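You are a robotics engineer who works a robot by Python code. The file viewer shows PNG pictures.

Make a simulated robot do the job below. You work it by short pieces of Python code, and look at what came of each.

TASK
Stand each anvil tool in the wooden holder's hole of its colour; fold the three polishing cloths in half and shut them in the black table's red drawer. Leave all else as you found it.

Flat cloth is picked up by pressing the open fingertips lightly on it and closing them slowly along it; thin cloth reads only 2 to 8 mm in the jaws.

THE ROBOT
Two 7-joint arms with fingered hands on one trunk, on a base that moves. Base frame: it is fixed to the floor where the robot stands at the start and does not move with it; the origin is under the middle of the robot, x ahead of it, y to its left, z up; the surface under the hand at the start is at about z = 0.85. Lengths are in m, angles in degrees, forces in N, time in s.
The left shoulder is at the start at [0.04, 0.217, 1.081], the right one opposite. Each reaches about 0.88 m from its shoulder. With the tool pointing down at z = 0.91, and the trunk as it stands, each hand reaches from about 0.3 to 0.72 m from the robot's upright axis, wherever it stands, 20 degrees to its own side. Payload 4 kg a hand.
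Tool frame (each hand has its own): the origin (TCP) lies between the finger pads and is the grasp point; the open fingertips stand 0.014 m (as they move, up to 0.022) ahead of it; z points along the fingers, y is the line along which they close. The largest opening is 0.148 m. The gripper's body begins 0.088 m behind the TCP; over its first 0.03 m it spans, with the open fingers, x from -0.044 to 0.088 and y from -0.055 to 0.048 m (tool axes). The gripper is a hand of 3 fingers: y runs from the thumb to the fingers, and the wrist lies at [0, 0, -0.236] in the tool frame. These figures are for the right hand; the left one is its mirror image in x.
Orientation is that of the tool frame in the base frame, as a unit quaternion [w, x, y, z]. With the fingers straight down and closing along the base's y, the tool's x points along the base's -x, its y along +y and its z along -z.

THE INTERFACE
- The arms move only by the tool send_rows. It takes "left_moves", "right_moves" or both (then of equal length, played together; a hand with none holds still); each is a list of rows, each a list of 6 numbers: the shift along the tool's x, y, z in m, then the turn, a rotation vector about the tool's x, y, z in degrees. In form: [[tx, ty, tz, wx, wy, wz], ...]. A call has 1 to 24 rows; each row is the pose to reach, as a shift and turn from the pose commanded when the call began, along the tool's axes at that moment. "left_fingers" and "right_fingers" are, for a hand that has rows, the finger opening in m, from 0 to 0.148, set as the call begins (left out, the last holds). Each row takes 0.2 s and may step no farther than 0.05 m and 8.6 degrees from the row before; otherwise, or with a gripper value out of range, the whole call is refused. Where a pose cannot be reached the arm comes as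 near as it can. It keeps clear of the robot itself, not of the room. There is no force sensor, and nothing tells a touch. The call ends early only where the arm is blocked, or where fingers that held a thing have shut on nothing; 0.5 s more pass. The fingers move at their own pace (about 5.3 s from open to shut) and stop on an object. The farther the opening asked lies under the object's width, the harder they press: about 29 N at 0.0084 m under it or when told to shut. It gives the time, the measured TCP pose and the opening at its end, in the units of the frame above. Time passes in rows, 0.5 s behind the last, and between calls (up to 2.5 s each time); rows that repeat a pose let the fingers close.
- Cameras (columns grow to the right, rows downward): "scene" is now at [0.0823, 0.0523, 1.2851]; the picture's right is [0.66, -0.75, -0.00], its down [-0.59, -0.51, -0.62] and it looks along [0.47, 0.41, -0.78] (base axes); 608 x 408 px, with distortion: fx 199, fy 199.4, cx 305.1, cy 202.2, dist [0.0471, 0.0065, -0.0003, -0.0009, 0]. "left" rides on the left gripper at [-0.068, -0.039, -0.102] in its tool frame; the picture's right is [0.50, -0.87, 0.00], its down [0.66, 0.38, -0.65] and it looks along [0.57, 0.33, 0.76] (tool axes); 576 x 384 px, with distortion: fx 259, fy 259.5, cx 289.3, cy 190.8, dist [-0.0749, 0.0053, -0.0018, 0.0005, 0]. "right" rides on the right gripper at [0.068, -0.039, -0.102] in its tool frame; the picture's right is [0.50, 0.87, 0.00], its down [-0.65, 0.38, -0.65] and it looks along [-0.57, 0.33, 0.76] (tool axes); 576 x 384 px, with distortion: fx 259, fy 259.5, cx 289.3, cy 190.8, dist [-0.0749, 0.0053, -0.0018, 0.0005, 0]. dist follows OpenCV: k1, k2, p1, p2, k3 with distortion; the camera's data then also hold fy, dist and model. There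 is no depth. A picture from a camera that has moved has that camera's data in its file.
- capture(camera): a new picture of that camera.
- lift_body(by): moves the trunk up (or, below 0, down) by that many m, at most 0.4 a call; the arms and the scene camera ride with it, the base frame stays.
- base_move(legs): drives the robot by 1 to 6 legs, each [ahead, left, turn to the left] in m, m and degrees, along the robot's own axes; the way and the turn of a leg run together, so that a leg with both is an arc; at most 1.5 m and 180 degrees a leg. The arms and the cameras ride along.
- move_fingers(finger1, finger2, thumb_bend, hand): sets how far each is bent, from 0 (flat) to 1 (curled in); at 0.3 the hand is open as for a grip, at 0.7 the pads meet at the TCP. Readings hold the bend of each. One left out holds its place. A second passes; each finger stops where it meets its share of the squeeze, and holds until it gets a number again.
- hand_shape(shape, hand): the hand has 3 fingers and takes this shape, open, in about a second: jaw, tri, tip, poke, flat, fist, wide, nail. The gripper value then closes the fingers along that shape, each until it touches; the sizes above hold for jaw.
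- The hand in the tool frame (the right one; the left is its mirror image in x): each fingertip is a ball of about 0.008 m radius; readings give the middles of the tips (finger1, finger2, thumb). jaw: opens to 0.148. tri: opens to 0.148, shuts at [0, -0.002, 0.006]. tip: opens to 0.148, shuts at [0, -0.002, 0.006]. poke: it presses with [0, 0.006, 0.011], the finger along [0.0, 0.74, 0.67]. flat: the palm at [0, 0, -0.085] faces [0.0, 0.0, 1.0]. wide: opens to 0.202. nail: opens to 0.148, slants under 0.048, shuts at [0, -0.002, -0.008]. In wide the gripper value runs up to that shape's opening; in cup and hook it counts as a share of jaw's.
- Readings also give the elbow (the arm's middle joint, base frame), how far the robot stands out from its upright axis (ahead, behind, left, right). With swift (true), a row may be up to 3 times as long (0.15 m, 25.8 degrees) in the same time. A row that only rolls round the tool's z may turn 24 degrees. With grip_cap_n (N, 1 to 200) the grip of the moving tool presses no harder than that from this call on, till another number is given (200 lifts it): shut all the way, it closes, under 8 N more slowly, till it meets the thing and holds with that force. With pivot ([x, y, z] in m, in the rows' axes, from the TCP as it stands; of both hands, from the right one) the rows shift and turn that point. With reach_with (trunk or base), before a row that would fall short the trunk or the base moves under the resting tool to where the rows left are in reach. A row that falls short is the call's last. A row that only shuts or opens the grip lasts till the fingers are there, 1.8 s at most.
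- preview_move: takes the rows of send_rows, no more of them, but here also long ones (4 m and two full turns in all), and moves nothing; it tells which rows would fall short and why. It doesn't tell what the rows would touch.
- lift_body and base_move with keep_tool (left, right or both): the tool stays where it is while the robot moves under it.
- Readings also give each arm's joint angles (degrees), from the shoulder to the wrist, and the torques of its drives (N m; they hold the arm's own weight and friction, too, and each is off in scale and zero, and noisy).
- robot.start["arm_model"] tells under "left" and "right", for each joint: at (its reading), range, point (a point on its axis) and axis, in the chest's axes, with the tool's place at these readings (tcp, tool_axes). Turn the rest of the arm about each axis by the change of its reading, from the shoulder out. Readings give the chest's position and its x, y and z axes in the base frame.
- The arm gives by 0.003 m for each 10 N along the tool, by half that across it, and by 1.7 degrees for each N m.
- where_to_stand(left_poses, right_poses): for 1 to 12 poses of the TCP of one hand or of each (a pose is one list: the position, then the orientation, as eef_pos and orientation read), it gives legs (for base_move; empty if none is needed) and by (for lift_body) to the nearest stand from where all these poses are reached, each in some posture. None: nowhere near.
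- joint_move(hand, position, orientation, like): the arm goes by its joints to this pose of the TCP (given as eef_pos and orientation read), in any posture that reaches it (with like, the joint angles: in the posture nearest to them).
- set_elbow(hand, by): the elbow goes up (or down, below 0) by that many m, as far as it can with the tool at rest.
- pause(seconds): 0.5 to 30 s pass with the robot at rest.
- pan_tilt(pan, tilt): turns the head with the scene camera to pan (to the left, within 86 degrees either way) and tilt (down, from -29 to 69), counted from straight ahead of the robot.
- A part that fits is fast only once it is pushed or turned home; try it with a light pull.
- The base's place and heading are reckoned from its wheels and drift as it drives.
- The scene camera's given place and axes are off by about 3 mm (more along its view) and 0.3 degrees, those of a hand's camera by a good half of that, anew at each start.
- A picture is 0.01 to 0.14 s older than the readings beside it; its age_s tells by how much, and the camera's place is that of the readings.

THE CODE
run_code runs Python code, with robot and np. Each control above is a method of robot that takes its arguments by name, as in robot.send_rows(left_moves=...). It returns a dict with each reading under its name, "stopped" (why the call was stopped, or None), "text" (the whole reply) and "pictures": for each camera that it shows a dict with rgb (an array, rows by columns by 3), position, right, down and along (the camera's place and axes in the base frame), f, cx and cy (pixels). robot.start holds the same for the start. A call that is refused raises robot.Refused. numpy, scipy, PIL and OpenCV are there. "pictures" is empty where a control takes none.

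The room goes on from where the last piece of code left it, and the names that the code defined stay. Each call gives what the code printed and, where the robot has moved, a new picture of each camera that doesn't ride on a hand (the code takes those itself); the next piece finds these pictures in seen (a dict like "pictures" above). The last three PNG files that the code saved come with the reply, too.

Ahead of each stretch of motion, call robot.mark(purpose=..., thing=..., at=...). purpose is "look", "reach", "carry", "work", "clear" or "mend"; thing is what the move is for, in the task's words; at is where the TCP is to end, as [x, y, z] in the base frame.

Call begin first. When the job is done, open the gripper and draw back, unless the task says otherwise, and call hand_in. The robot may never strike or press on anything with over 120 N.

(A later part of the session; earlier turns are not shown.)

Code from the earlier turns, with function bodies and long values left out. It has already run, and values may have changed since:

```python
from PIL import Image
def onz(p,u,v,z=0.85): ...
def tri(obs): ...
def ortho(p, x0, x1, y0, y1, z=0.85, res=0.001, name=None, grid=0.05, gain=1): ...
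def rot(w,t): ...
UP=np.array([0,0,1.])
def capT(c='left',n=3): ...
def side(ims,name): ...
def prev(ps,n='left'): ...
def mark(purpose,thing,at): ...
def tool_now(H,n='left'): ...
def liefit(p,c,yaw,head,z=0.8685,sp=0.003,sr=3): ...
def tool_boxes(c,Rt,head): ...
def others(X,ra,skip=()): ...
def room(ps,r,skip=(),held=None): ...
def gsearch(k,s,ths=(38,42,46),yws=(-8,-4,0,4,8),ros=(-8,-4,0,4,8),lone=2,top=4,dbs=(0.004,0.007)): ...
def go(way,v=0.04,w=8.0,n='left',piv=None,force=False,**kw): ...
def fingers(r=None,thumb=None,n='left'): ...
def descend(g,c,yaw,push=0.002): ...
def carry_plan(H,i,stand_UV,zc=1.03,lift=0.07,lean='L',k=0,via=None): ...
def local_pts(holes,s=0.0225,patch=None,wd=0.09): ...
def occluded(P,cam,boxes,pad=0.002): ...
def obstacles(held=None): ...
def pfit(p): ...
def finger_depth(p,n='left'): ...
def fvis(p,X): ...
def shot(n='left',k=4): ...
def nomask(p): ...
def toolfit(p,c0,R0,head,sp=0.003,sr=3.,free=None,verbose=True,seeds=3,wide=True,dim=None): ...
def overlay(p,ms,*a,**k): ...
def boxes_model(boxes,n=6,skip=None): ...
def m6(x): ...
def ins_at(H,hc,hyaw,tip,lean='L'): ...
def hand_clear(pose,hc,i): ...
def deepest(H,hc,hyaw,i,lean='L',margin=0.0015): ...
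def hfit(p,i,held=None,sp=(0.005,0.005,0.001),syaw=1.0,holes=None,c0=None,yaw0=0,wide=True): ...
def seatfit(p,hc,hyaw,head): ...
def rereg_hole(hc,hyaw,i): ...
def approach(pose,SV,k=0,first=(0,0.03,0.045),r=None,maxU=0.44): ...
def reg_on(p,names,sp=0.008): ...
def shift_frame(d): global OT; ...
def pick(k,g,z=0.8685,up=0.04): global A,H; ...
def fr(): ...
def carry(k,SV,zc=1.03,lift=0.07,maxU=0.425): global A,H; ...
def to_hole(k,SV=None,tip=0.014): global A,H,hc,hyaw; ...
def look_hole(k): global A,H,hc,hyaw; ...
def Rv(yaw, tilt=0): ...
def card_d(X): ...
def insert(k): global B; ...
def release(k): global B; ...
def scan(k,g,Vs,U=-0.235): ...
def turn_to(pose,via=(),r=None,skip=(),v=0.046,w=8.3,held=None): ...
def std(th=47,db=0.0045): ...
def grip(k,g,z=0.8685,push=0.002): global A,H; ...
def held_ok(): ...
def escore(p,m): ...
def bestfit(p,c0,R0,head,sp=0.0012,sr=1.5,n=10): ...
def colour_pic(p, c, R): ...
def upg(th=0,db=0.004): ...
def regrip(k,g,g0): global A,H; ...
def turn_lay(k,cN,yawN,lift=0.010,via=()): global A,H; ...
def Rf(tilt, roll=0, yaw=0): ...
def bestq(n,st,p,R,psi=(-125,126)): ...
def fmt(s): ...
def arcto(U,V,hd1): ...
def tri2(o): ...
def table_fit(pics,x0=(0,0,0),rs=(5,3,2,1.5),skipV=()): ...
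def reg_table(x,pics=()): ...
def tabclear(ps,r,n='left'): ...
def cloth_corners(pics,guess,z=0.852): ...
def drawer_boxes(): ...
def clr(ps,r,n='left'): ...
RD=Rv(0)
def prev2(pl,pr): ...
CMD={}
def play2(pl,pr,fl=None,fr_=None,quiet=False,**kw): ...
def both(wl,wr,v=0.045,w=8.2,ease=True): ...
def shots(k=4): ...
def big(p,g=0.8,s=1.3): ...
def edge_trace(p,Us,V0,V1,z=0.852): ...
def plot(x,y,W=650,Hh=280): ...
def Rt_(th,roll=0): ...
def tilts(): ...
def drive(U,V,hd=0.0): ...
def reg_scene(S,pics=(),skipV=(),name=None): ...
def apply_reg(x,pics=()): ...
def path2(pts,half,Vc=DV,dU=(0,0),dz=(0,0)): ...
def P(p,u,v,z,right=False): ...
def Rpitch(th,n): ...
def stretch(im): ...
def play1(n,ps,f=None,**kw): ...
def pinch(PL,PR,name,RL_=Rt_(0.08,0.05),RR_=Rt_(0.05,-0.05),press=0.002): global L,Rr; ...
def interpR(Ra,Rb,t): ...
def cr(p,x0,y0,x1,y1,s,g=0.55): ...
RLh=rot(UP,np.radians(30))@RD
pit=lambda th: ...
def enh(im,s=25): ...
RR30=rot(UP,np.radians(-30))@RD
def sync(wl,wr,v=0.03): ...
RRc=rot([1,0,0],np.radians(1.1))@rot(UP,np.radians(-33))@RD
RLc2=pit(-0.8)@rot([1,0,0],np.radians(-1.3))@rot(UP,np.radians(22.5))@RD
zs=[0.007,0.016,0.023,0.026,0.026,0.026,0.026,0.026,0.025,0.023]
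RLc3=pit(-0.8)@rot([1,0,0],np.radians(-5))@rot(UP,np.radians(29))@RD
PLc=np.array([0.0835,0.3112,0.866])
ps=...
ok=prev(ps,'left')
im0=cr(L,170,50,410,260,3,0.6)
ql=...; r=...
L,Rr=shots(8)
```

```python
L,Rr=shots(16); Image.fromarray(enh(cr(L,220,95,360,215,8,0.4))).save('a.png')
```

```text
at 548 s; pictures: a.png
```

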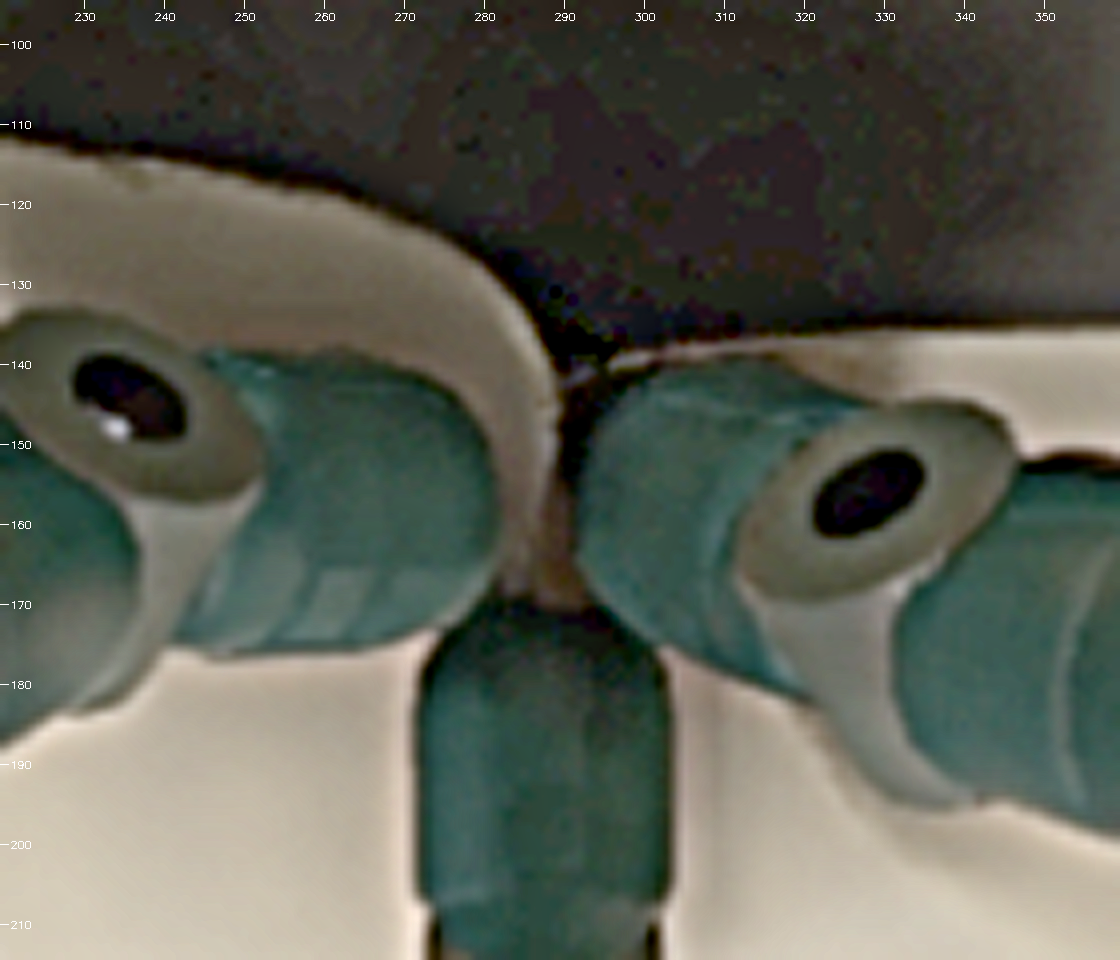

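```python
fingers(r=[0.005,0.008],thumb=0.005,n='left'); tilts()
L,Rr=shots(8); im0=enh(cr(L,220,95,360,215,5,0.4)); Image.fromarray(im0).save('a.png')
```

```text
fingers 0.0022 [[-0.0078, 0.0059, 0.0062], [0.0073, 0.0064, 0.0065], [0.0002, -0.0087, 0.0055]]
left thumb-down -0.71 roll -4.89 z 0.8663 J1 tq 15.28 | right thumb-down -0.01 roll 1.13 z 0.8669 J1 tq 17.42 |
at 549 s; pictures: scene, a.png
```

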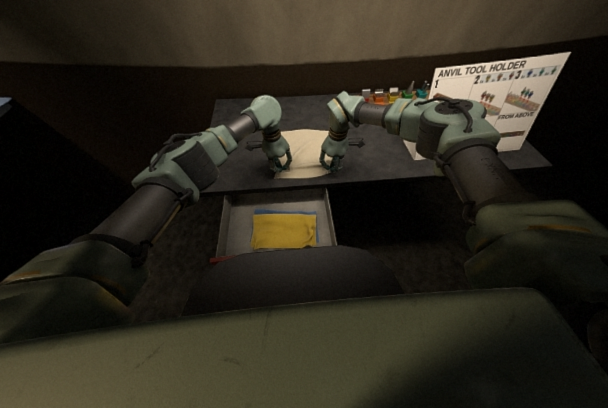

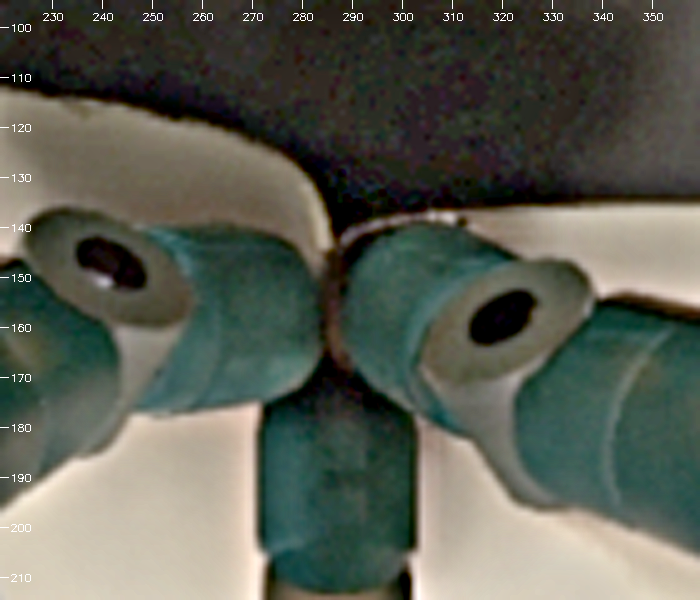

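```python
mark('carry','cream polishing cloth',[-0.19,0.33,1.08])
ql,q=CMD['left'][0],CMD['right'][0]
zs=[0.8668,0.868,0.87,0.874,0.88,0.888,0.897,0.906]
pl=[(np.array([ql[0]-0.2*max(0,z-0.87),ql[1]-0.1*max(0,z-0.87),z]),interpR(RLc3,RLh,np.clip((z-0.872)/0.034,0,1))) for z in zs]
pr=[(np.array([q[0],q[1],max(z-0.002,q[2])]),interpR(RRc,RR30,np.clip((z-0.872)/0.034,0,1))) for z in zs]
r=play2(pl,pr)
L,Rr=shots(8); side([big(L,0.7),big(Rr,0.9)],'a.png')
```

```text
left tcp [0.0767 0.3163 0.9038] err [ 0.4 -0.3 -2.2] 0.27 q [74, 2, -76, 46, 103, -107, -73] w 0.0018 [[-0.0078, 0.0059, 0.0062], [0.0084, 0.0064, 0.0056], [0.0002, -0.0087, 0.0055]]
right tcp [0.0694 0.1251 0.9028] err [ 2.2  1.5 -1.2] 0.37 q [85, 20, -105, 62, -111, 86, 47] w 0.0032 [[0.0085, 0.0058, 0.0063], [-0.009, 0.0049, 0.006], [-0.0003, -0.0086, 0.007]]
t 550.7 chest 1.2592
at 551 s; pictures: scene, a.png
```

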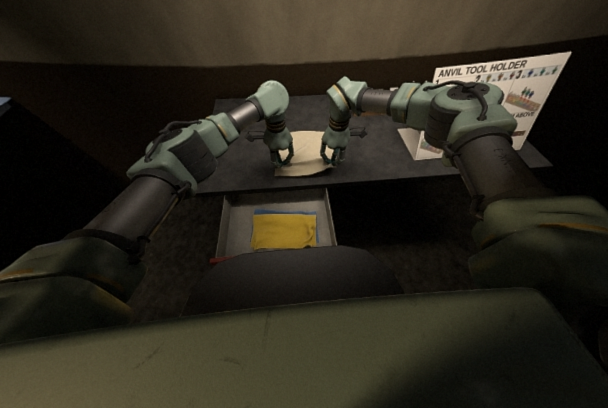

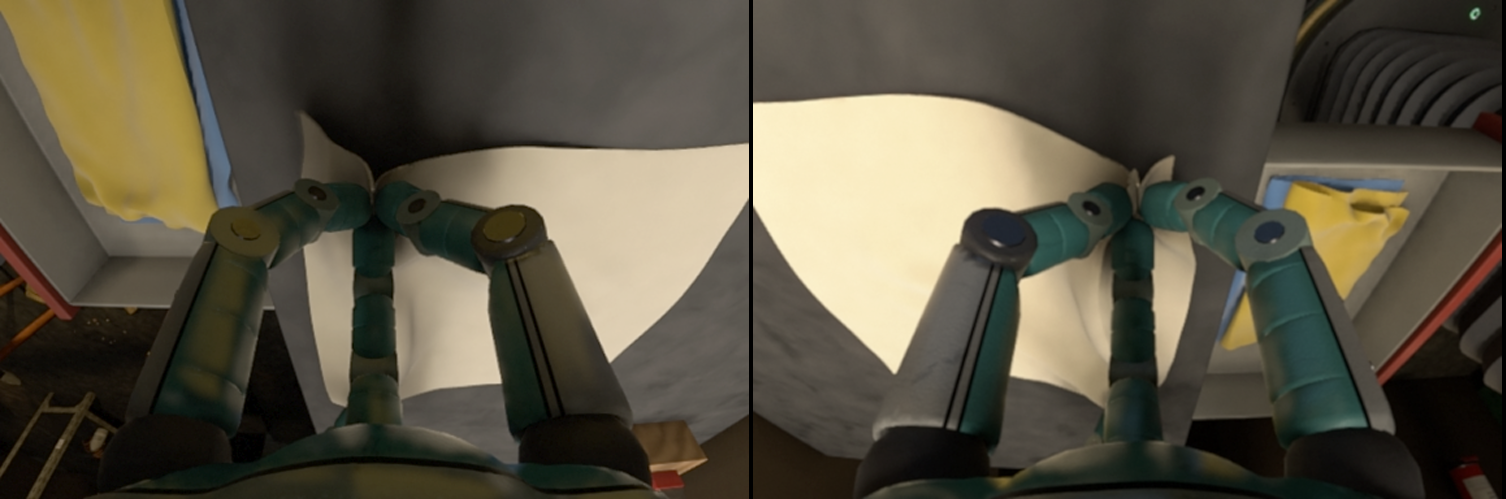

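```python
half=0.097
W=[(0.062,0.222,0.99),(0.015,0.235,1.075),(-0.07,0.28,1.115),(-0.15,0.32,1.10),(-0.185,0.327,1.06)]
wl=[(np.array([U,V+half,z+0.002]),RLh) for U,V,z in W]; wr=[(np.array([U-0.002,V-half-0.001,z]),RR30) for U,V,z in W]
pl,pr=sync(wl,wr,0.028); ok=prev2(pl,pr); print(len(pl),ok,max(np.linalg.norm(a[0]-b[0]) for a,b in zip(pl,pr)))
if 'every' in ok:
    r=play2(pl,pr)
    S=capT('scene',8); L,Rr=shots(8); side([big(L,0.7),big(Rr,0.8)],'a.png'); Image.fromarray(cr(S,200,160,360,275,8,0.7)).save('b.png')
```

```text
18 every row is in reach 0.195020511741714
left tcp [-0.1836  0.4248  1.0606] err [ 1.4  0.8 -1.4] 0.32 q [94, 38, -87, 132, 134, -113, -19] w 0.0018 [[-0.0078, 0.0059, 0.0062], [0.0076, 0.0062, 0.0069], [0.0002, -0.0087, 0.0055]]
right tcp [-0.1858  0.2312  1.06  ] err [1.2 2.2 0. ] 0.24 q [101, 23, -95, 126, -113, 101, 101] w 0.0029 [[0.0085, 0.0058, 0.0063], [-0.009, 0.0049, 0.006], [-0.0003, -0.0086, 0.007]]
t 555.9 chest 1.2583
at 557 s; pictures: scene, a.png, b.png
```

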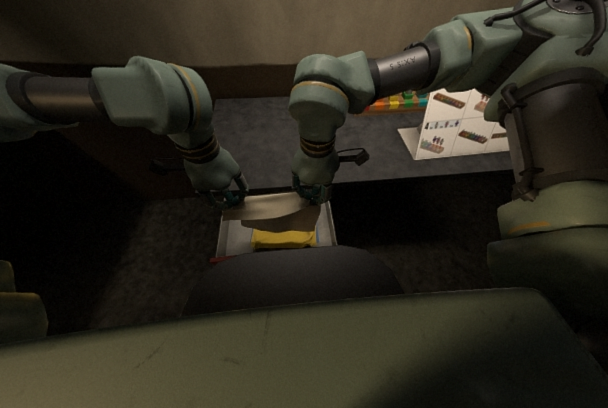

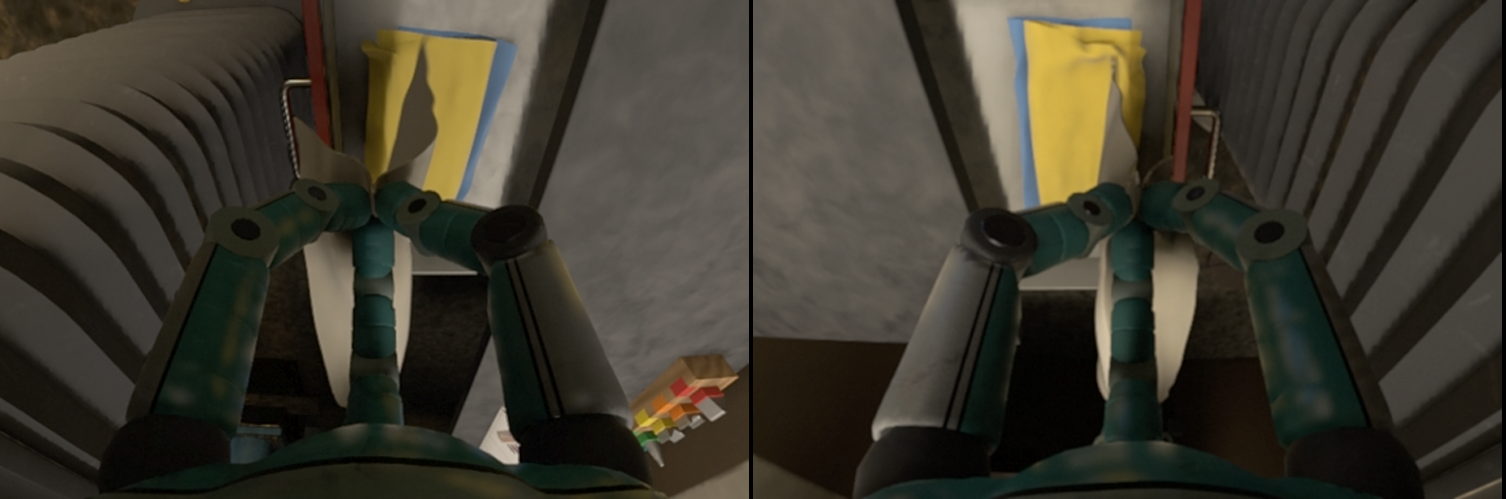

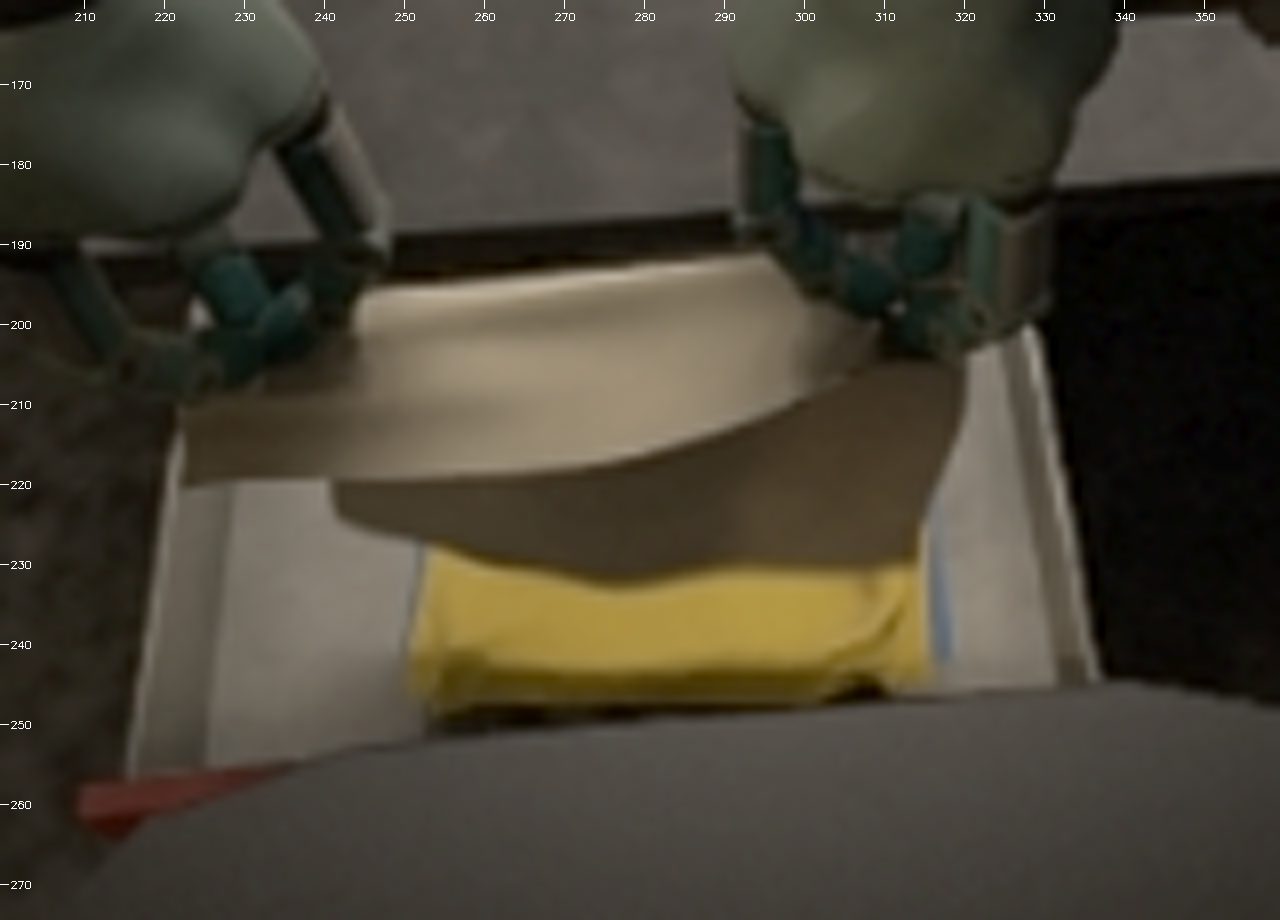

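```python
S=capT('scene',8); L,Rr=shots(8)
side([enh(cr(L,210,10,360,200,4,0.5)),enh(cr(Rr,230,10,380,200,4,0.6))],'a.png')
print('botL',tri([(L,329,25),(S,241.5,224)])); print('botR',tri([(Rr,277,42),(S,314,229.5)])); print('flapL',tri([(L,226,89),(S,222.5,220)]))
```

```text
botL (array([-0.14297765,  0.46199579,  0.85189778]), [0.0013, 0.0013])
botR (array([-0.17106462,  0.21963712,  0.81537696]), [0.003, 0.003])
flapL (array([-0.21728394,  0.4546252 ,  1.0257773 ]), [0.0005, 0.0005])
at 558 s; pictures: a.png
```

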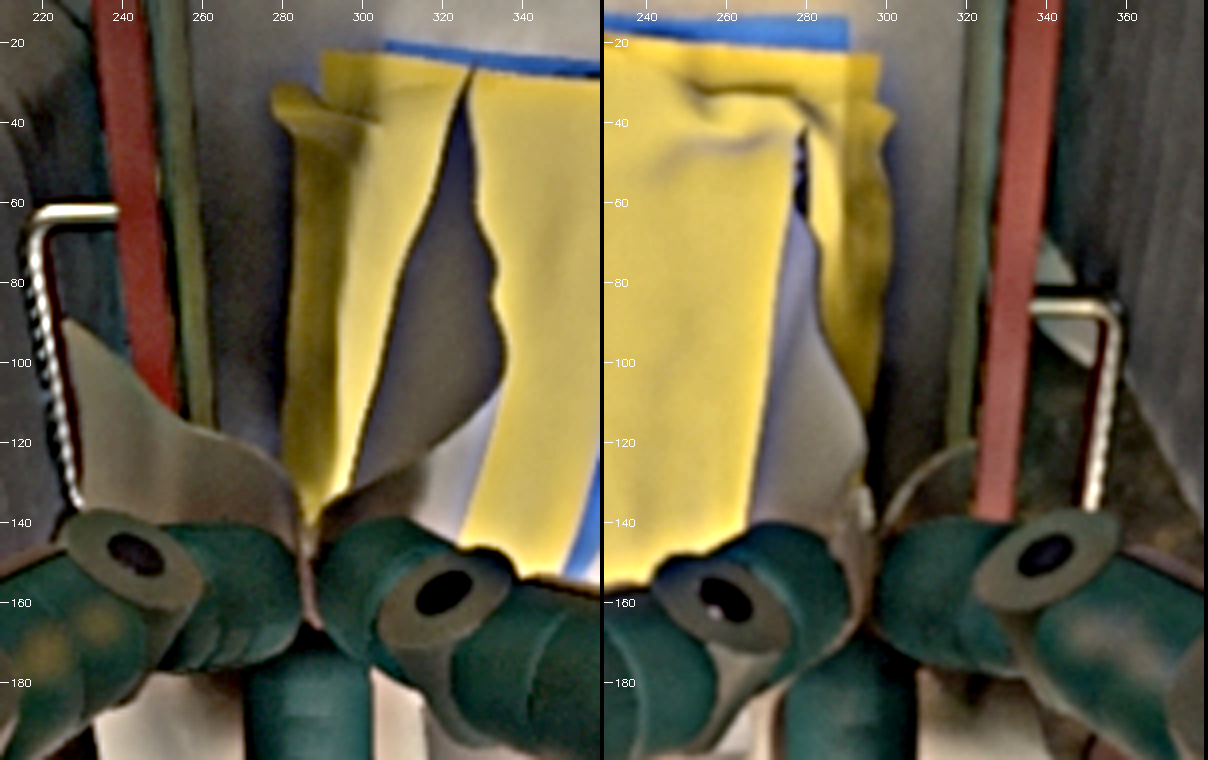

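```python
mark('work','cream polishing cloth',[-0.065,0.33,0.85])
VL,VR=0.428,0.236
A=[((-0.213,0.985),(-0.2,1.02)),((-0.22,0.953),(-0.205,0.988)),((-0.19,0.941),(-0.18,0.972)),((-0.152,0.92),(-0.148,0.948)),((-0.115,0.887),(-0.114,0.914))]
wl=[(np.array([a[0],VL,a[1]]),RLh) for a,b in A]; wr=[(np.array([b[0],VR,b[1]]),RR30) for a,b in A]
pl,pr=sync(wl,wr,0.017); ok=prev2(pl,pr); print(len(pl),ok,max(np.linalg.norm(a[0]-b[0]) for a,b in zip(pl,pr)))
if 'every' in ok:
    r=play2(pl,pr)
    L,Rr=shots(8); side([big(L,0.6),big(Rr,0.7)],'a.png'); S=capT('scene',10); Image.fromarray(cr(S,215,185,335,260,10,0.6)).save('b.png')
```

```text
15 every row is in reach 0.1957396229688818
left tcp [-0.1148  0.4292  0.8847] err [ 0.2  1.2 -2.3] 0.39 q [68, 36, -86, 112, 104, -107, -40] w 0.0018 [[-0.0078, 0.0059, 0.0062], [0.0076, 0.0062, 0.0069], [0.0002, -0.0087, 0.0055]]
right tcp [-0.1125  0.2383  0.9131] err [ 1.5  2.3 -0.9] 0.09 q [87, 20, -106, 107, -124, 88, 93] w 0.0029 [[0.0085, 0.0058, 0.0063], [-0.009, 0.0049, 0.006], [-0.0003, -0.0086, 0.007]]
t 561.4 chest 1.2586
at 562 s; pictures: scene, a.png, b.png
```

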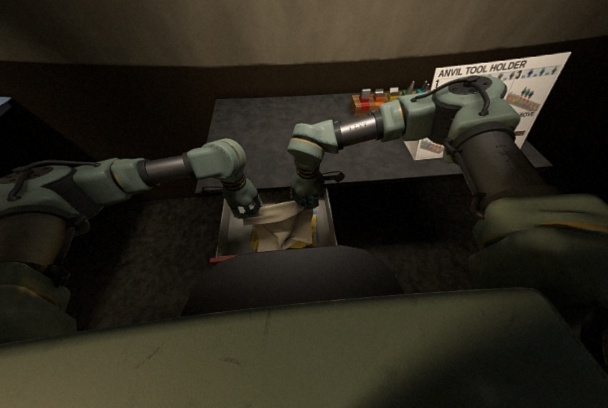

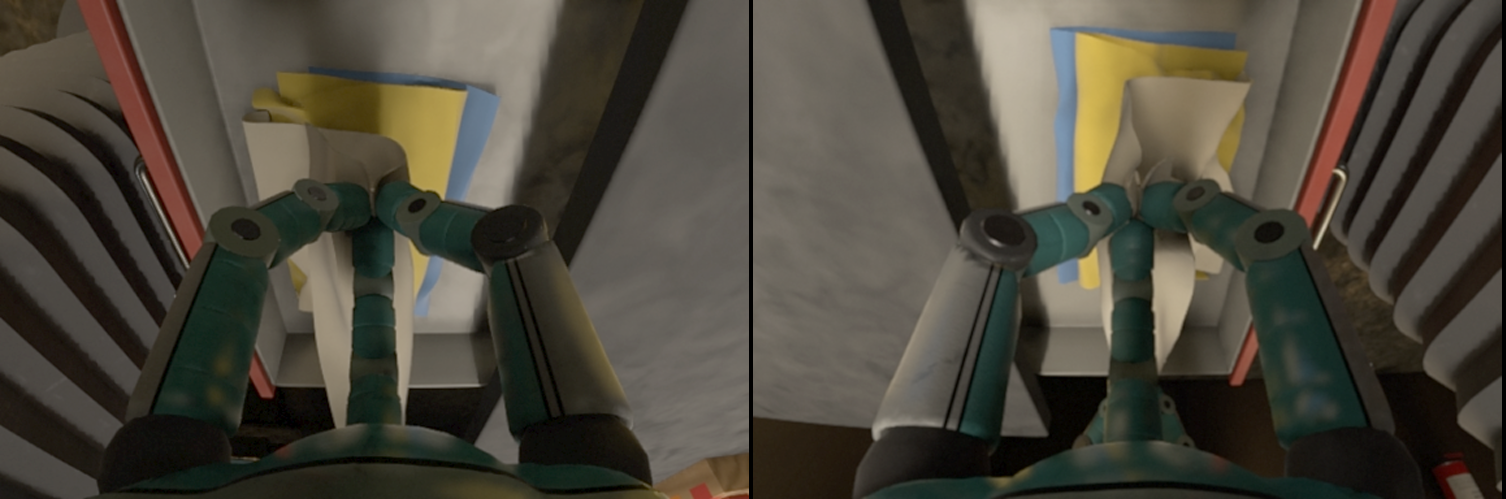

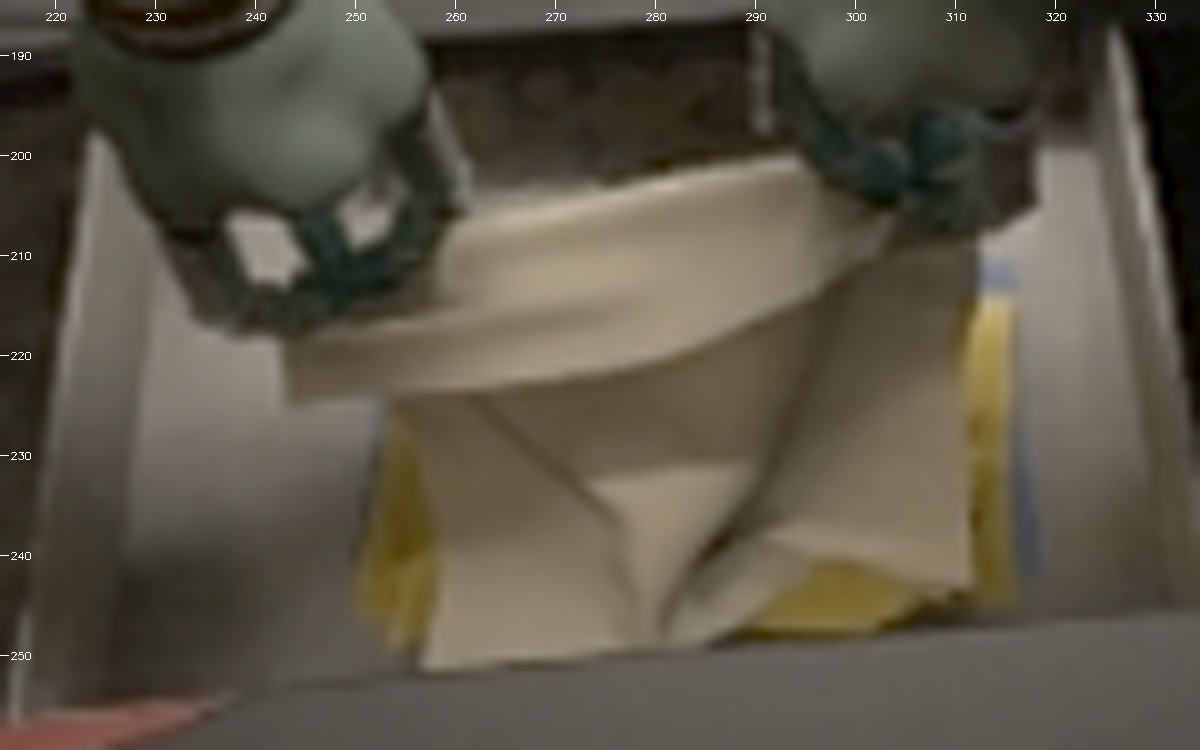

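```python
mark('mend','cream polishing cloth',[-0.2,0.33,1.02])
wl=[(np.array([-0.15,0.432,0.935]),RLh),(np.array([-0.195,0.437,1.0]),RLh)]; wr=[(np.array([-0.145,0.233,0.96]),RR30),(np.array([-0.188,0.229,1.022]),RR30)]
pl,pr=sync(wl,wr,0.022); print(len(pl),max(np.linalg.norm(a[0]-b[0]) for a,b in zip(pl,pr)))
r=play2(pl,pr)
S=capT('scene',6); L,Rr=shots(6); S=capT('scene',8); side([big(L,0.6),big(Rr,0.7)],'a.png'); Image.fromarray(cr(S,205,180,345,265,9,0.6)).save('b.png')
```

```text
7 0.20927732796459342
left tcp [-0.1946  0.4379  0.9986] err [ 0.4  0.9 -1.4] 0.32 q [85, 41, -89, 135, 122, -111, -20] w 0.0018 [[-0.0066, 0.0055, 0.0061], [0.0088, 0.006, 0.0068], [0.0002, -0.0087, 0.0055]]
right tcp [-0.1873  0.2317  1.0214] err [ 0.7  2.7 -0.6] 0.15 q [97, 22, -98, 126, -118, 98, 104] w 0.0029 [[0.0085, 0.0058, 0.0063], [-0.0109, 0.0057, 0.0069], [-0.0003, -0.0086, 0.007]]
t 563.5 chest 1.2582
at 564 s; pictures: scene, a.png, b.png
```

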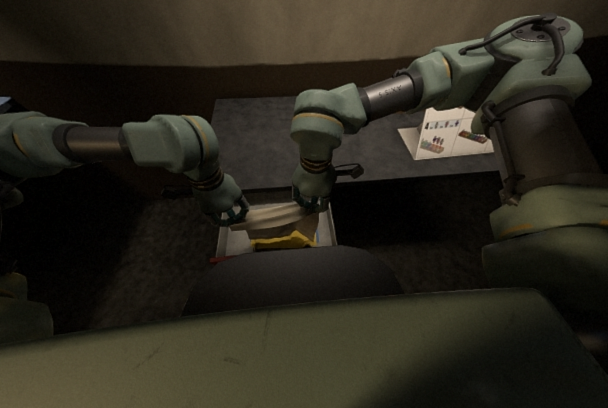

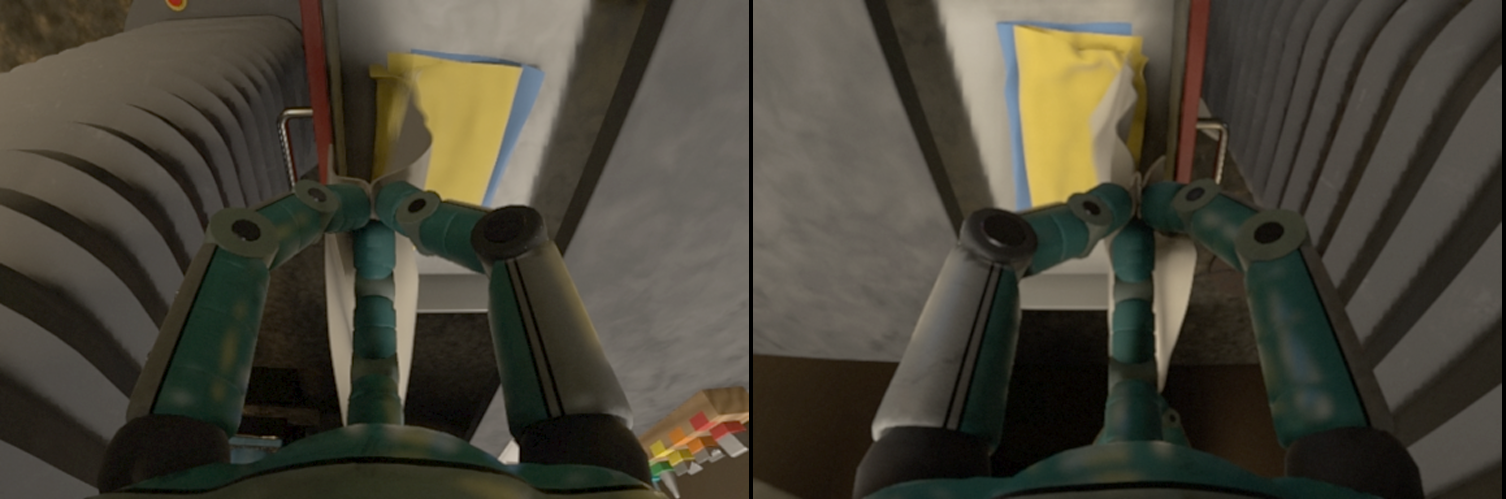

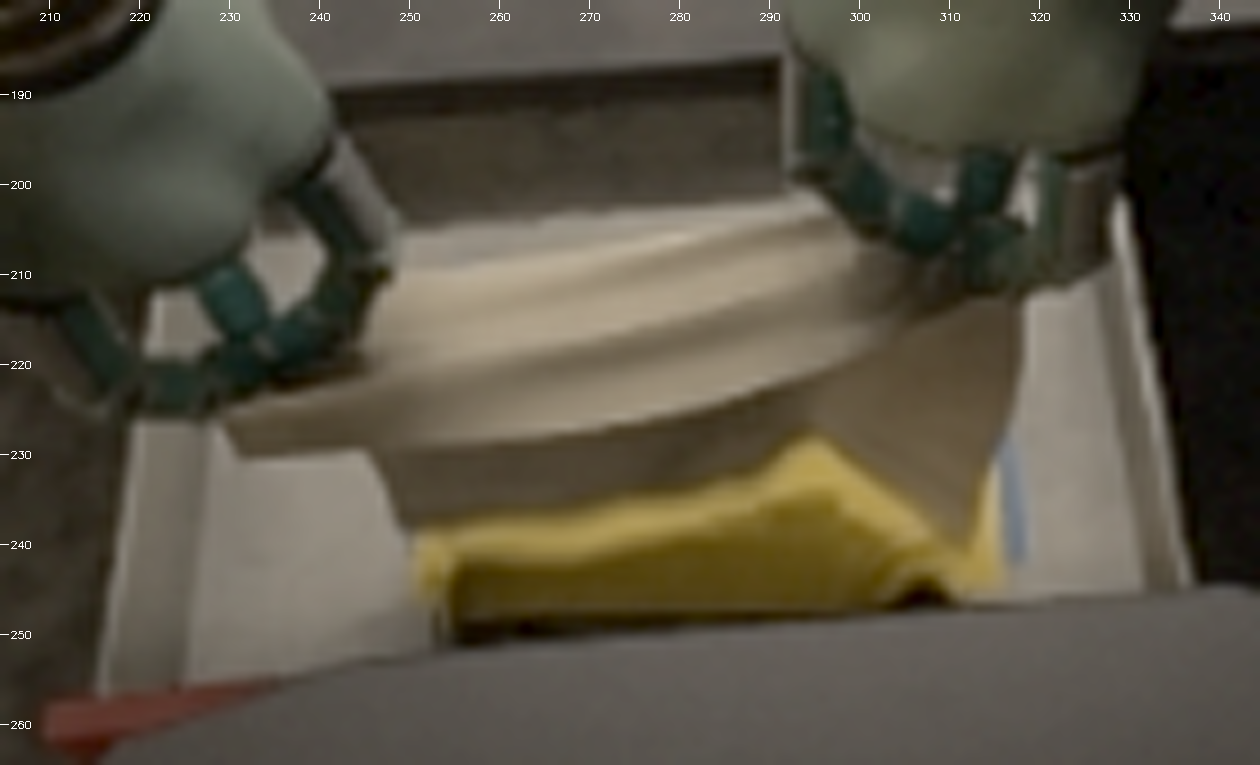

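```python
S=capT('scene',8); L,Rr=shots(8)
side([enh(cr(L,240,25,360,200,5,0.5)),enh(cr(Rr,230,25,350,200,5,0.6))],'a.png')
print('botL',tri([(L,319,52),(S,250,238.5)])); print('botR',tri([(Rr,289,46),(S,312,240.5)])); print('wave',tri([(Rr,261,100),(S,294.5,228)]))
```

```text
botL (array([-0.16413188,  0.44770636,  0.78080858]), [0.0045, 0.0045])
botR (array([-0.18674486,  0.2275902 ,  0.75490722]), [0.0018, 0.0018])
wave (array([-0.14799144,  0.28761896,  0.78803759]), [0.0034, 0.0034])
at 567 s; pictures: a.png
```

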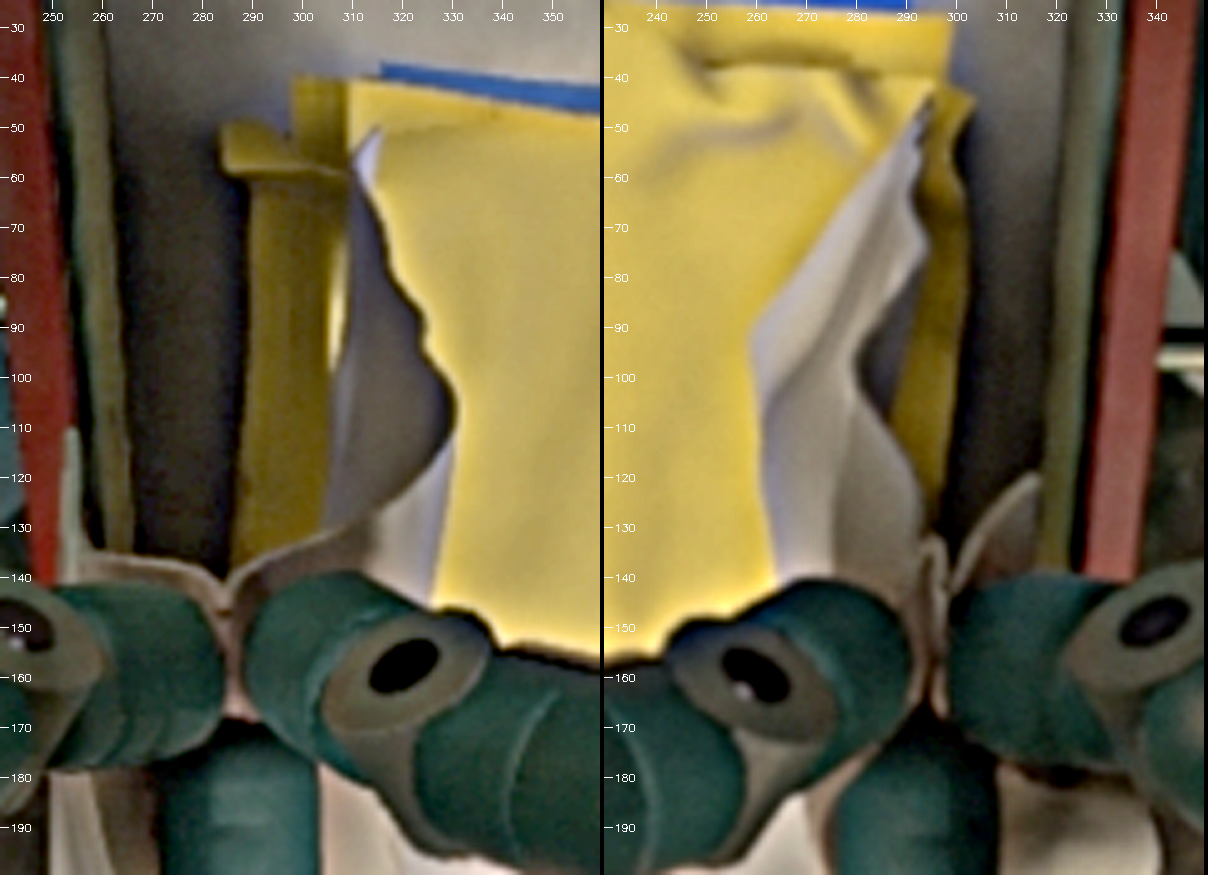

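```python
wl=[(np.array([-0.203,0.434,1.012]),RLh)]; wr=[(np.array([-0.195,0.232,1.046]),RR30)]
pl,pr=sync(wl,wr,0.01); print(len(pl),max(np.linalg.norm(a[0]-b[0]) for a,b in zip(pl,pr)))
r=play2(pl,pr)
S=capT('scene',6); L,Rr=shots(8); S=capT('scene',8); side([enh(cr(L,240,15,360,200,5,0.5)),enh(cr(Rr,230,15,350,200,5,0.6))],'a.png'); Image.fromarray(cr(S,205,180,345,265,9,0.6)).save('b.png')
```

```text
3 0.2077637547258371
left tcp [-0.2019  0.4354  1.0105] err [ 1.1  1.4 -1.5] 0.32 q [87, 40, -89, 136, 124, -111, -18] w 0.0018 [[-0.0066, 0.0055, 0.0061], [0.0088, 0.006, 0.0068], [0.0002, -0.0087, 0.0055]]
right tcp [-0.1937  0.2345  1.0452] err [ 1.3  2.5 -0.8] 0.15 q [100, 22, -96, 127, -115, 100, 104] w 0.0029 [[0.0085, 0.0058, 0.0063], [-0.0093, 0.006, 0.0075], [-0.0003, -0.0086, 0.007]]
t 568.1 chest 1.2582
at 569 s; pictures: scene, a.png, b.png
```

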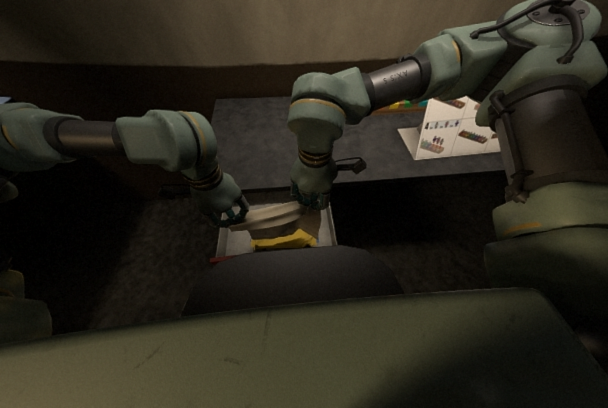

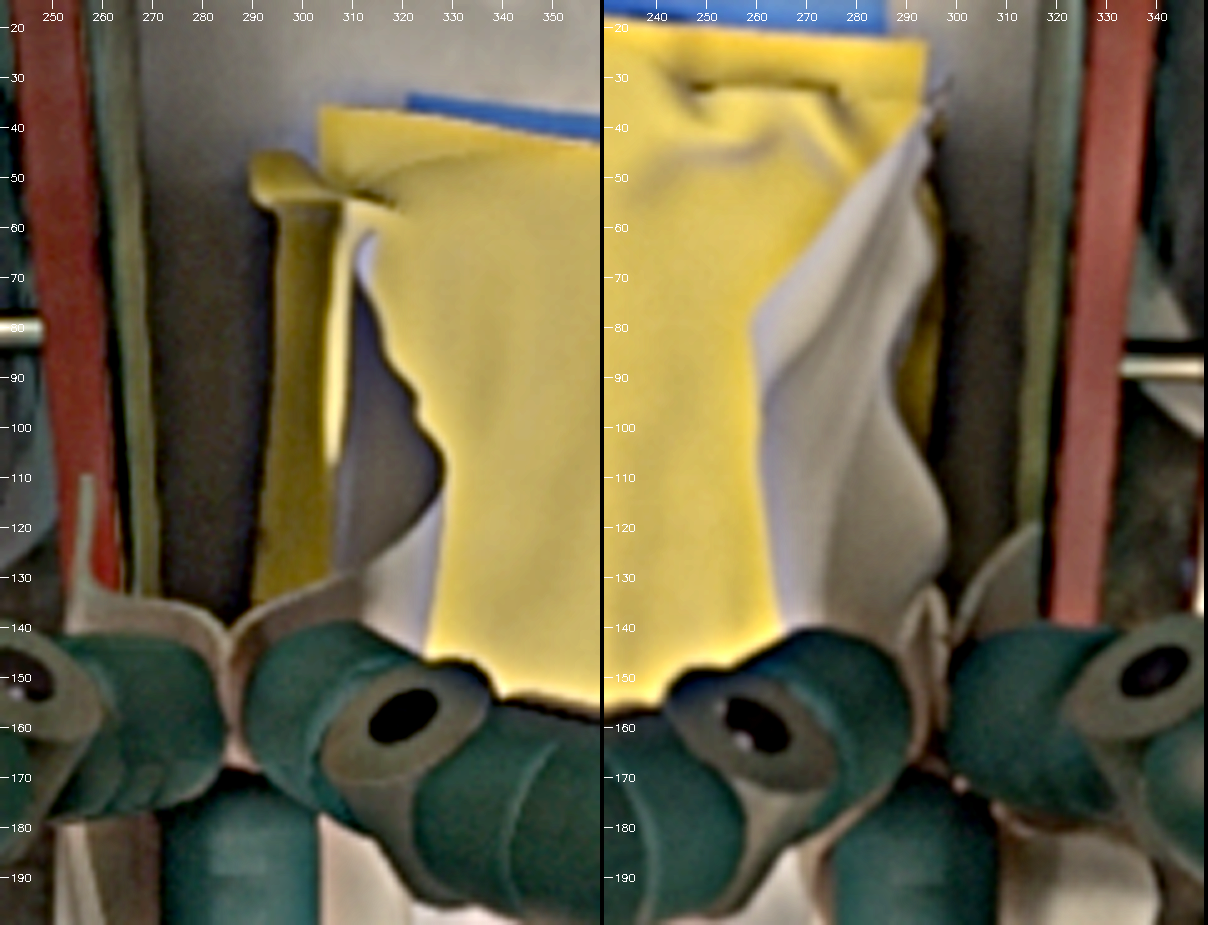

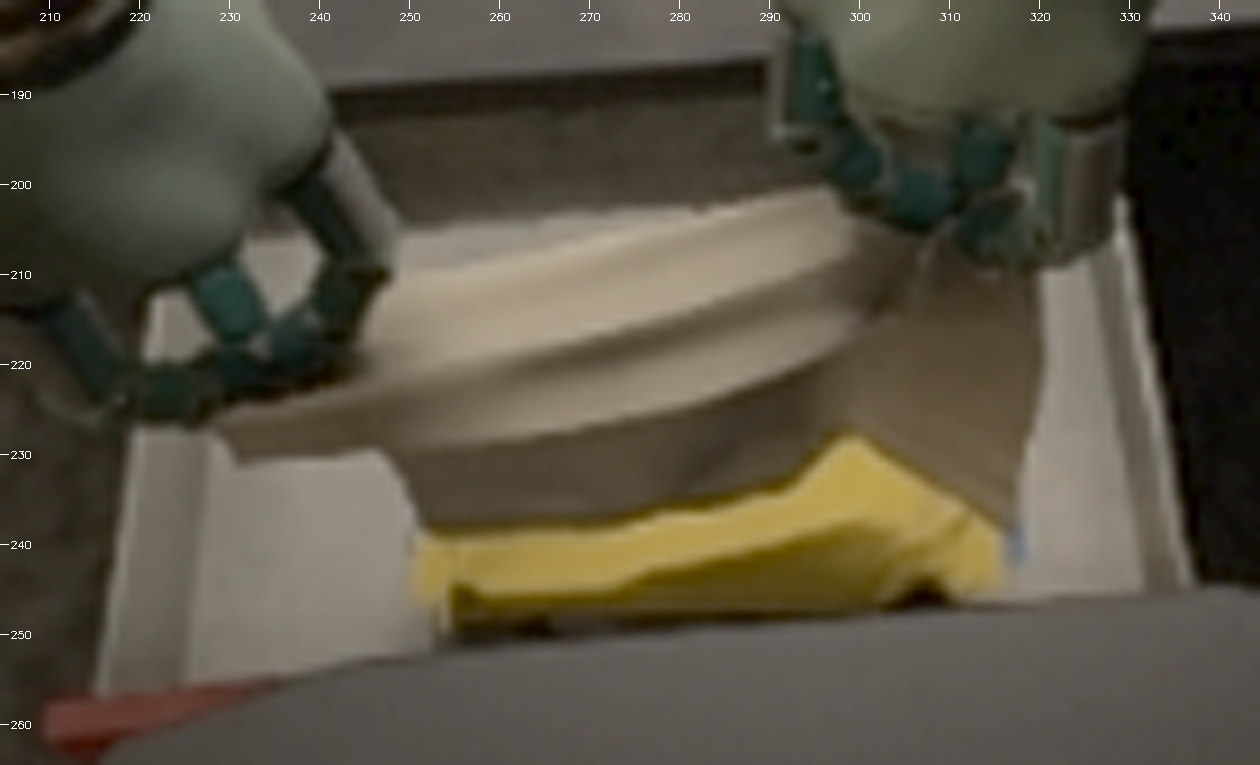

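```python
mark('work','cream polishing cloth',[-0.065,0.33,0.85])
VL,VR=0.434,0.232
A=[((-0.213,0.987),(-0.205,1.02)),((-0.21,0.962),(-0.202,0.995)),((-0.182,0.948),(-0.175,0.98)),((-0.146,0.927),(-0.141,0.957)),((-0.11,0.895),(-0.107,0.923))]
wl=[(np.array([a[0],VL,a[1]]),RLh) for a,b in A]; wr=[(np.array([b[0],VR,b[1]]),RR30) for a,b in A]
pl,pr=sync(wl,wr,0.015); ok=prev2(pl,pr); print(len(pl),ok,max(np.linalg.norm(a[0]-b[0]) for a,b in zip(pl,pr)))
if 'every' in ok:
    r=play2(pl,pr)
    L,Rr=shots(8); side([big(L,0.6),big(Rr,0.7)],'a.png'); S=capT('scene',10); Image.fromarray(cr(S,215,185,335,260,10,0.6)).save('b.png')
```

```text
14 every row is in reach 0.20491522637422527
left tcp [-0.11    0.4349  0.8927] err [ 0.   0.9 -2.3] 0.32 q [69, 37, -86, 112, 105, -108, -41] w 0.0018 [[-0.0066, 0.0055, 0.0061], [0.0088, 0.006, 0.0068], [0.0002, -0.0087, 0.0055]]
right tcp [-0.1059  0.2341  0.9227] err [ 1.1  2.1 -0.3] 0.09 q [88, 20, -106, 106, -123, 89, 92] w 0.0029 [[0.0085, 0.0058, 0.0063], [-0.0094, 0.0052, 0.0069], [-0.0003, -0.0086, 0.007]]
t 572.1 chest 1.2589
at 572 s; pictures: scene, a.png, b.png
```

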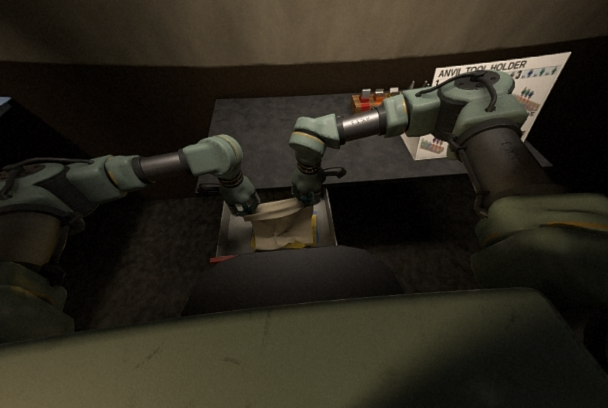

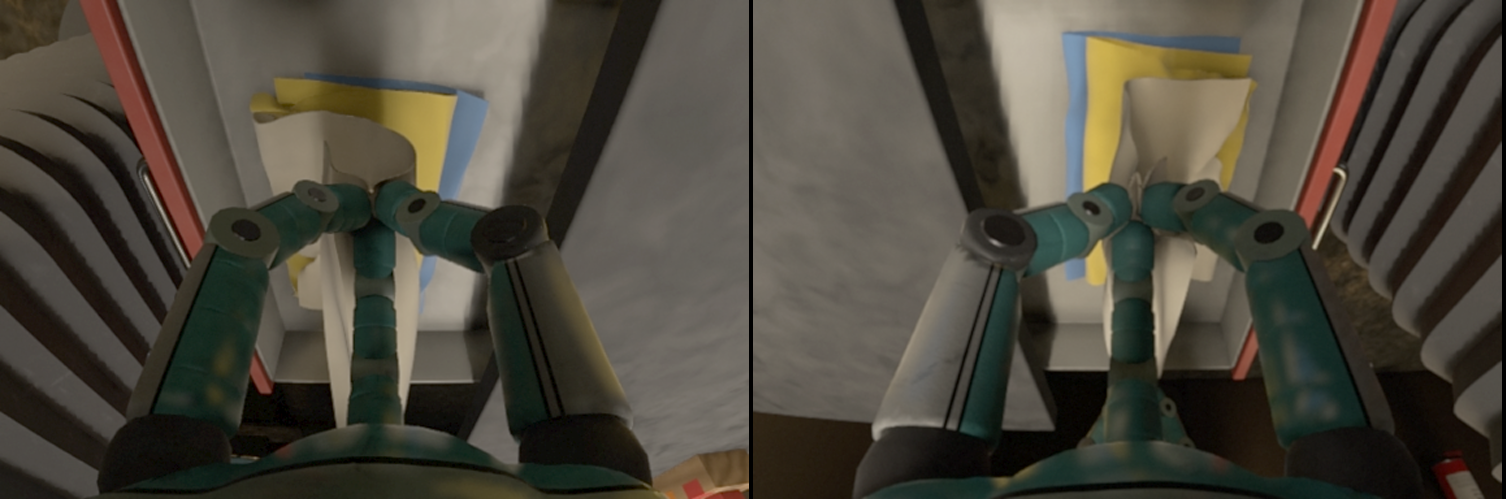

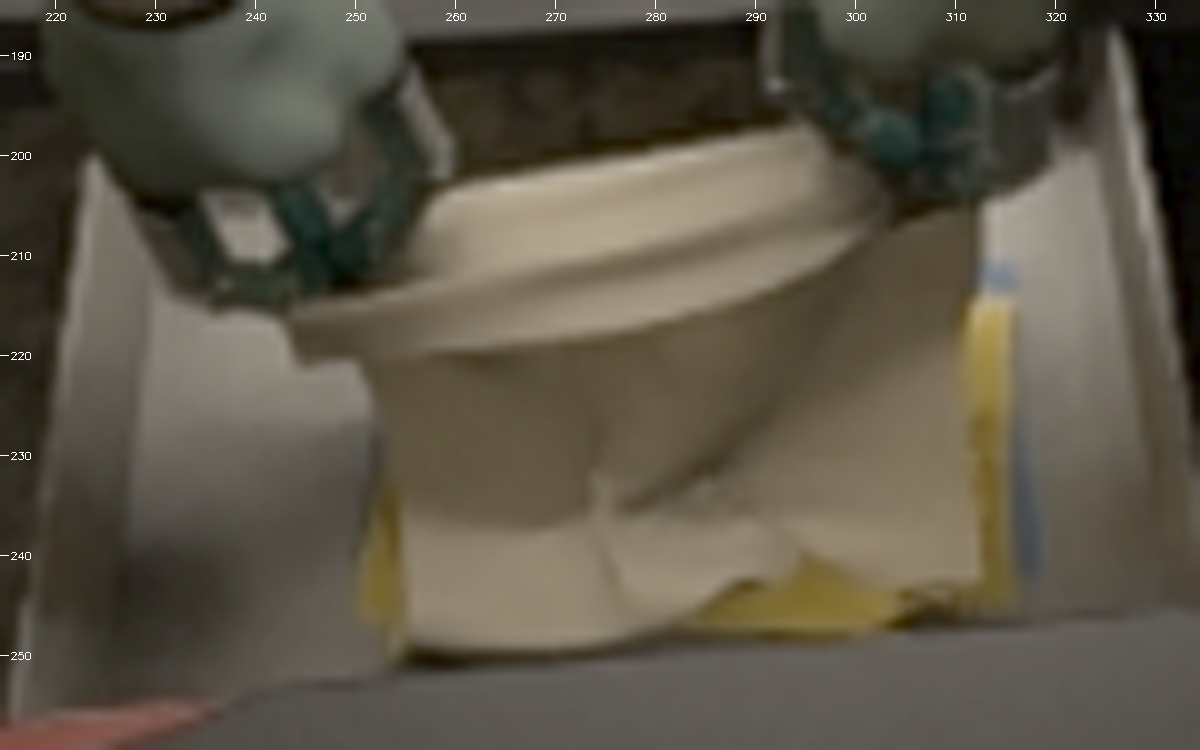

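```python
print('corners',onz(L,196,92,0.755).round(3),onz(Rr,381,60,0.76).round(3))
AL=[(-0.08,0.861,0.432,0),(-0.056,0.832,0.431,0),(-0.088,0.824,0.43,8),(-0.12,0.812,0.429,16),(-0.142,0.799,0.428,22)]
AR=[(-0.078,0.887,0.232,0),(-0.056,0.857,0.231,0),(-0.094,0.845,0.23,6),(-0.13,0.826,0.229,12),(-0.158,0.802,0.228,18)]
wl=[(np.array([a[0],a[2],a[1]]),pit(a[3])@RLh) for a in AL]; wr=[(np.array([b[0],b[2],b[1]]),pit(b[3])@RR30) for b in AR]
pl,pr=sync(wl,wr,0.017); print(len(pl),clr(pl,0.008,'left'),clr(pr,0.008,'right'),max(np.linalg.norm(a[0]-b[0]) for a,b in zip(pl,pr)))
print(clr([(np.array([-0.14,0.428,0.779]),pit(22)@RLh)],0.008,'left'),clr([(np.array([-0.162,0.228,0.779]),pit(18)@RR30)],0.008,'right'))
ok=prev2(pl,pr); print(ok)
```

```text
corners [-0.197  0.426  0.755] [-0.195  0.219  0.76 ]
15 {'panel': 64, 'wallL': 82, 'wallR': 231, 'floor': 45, 'table': 18, 'card': 597} {'panel': 47, 'wallL': 269, 'wallR': 53, 'floor': 48, 'table': 29, 'card': 376} 0.2031977690166241
{'panel': 64, 'wallL': 64, 'wallR': 230, 'floor': 25, 'table': 56, 'card': 605} {'panel': 38, 'wallL': 268, 'wallR': 50, 'floor': 25, 'table': 85, 'card': 392}
every row is in reach
at 572 s; pictures: scene
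```

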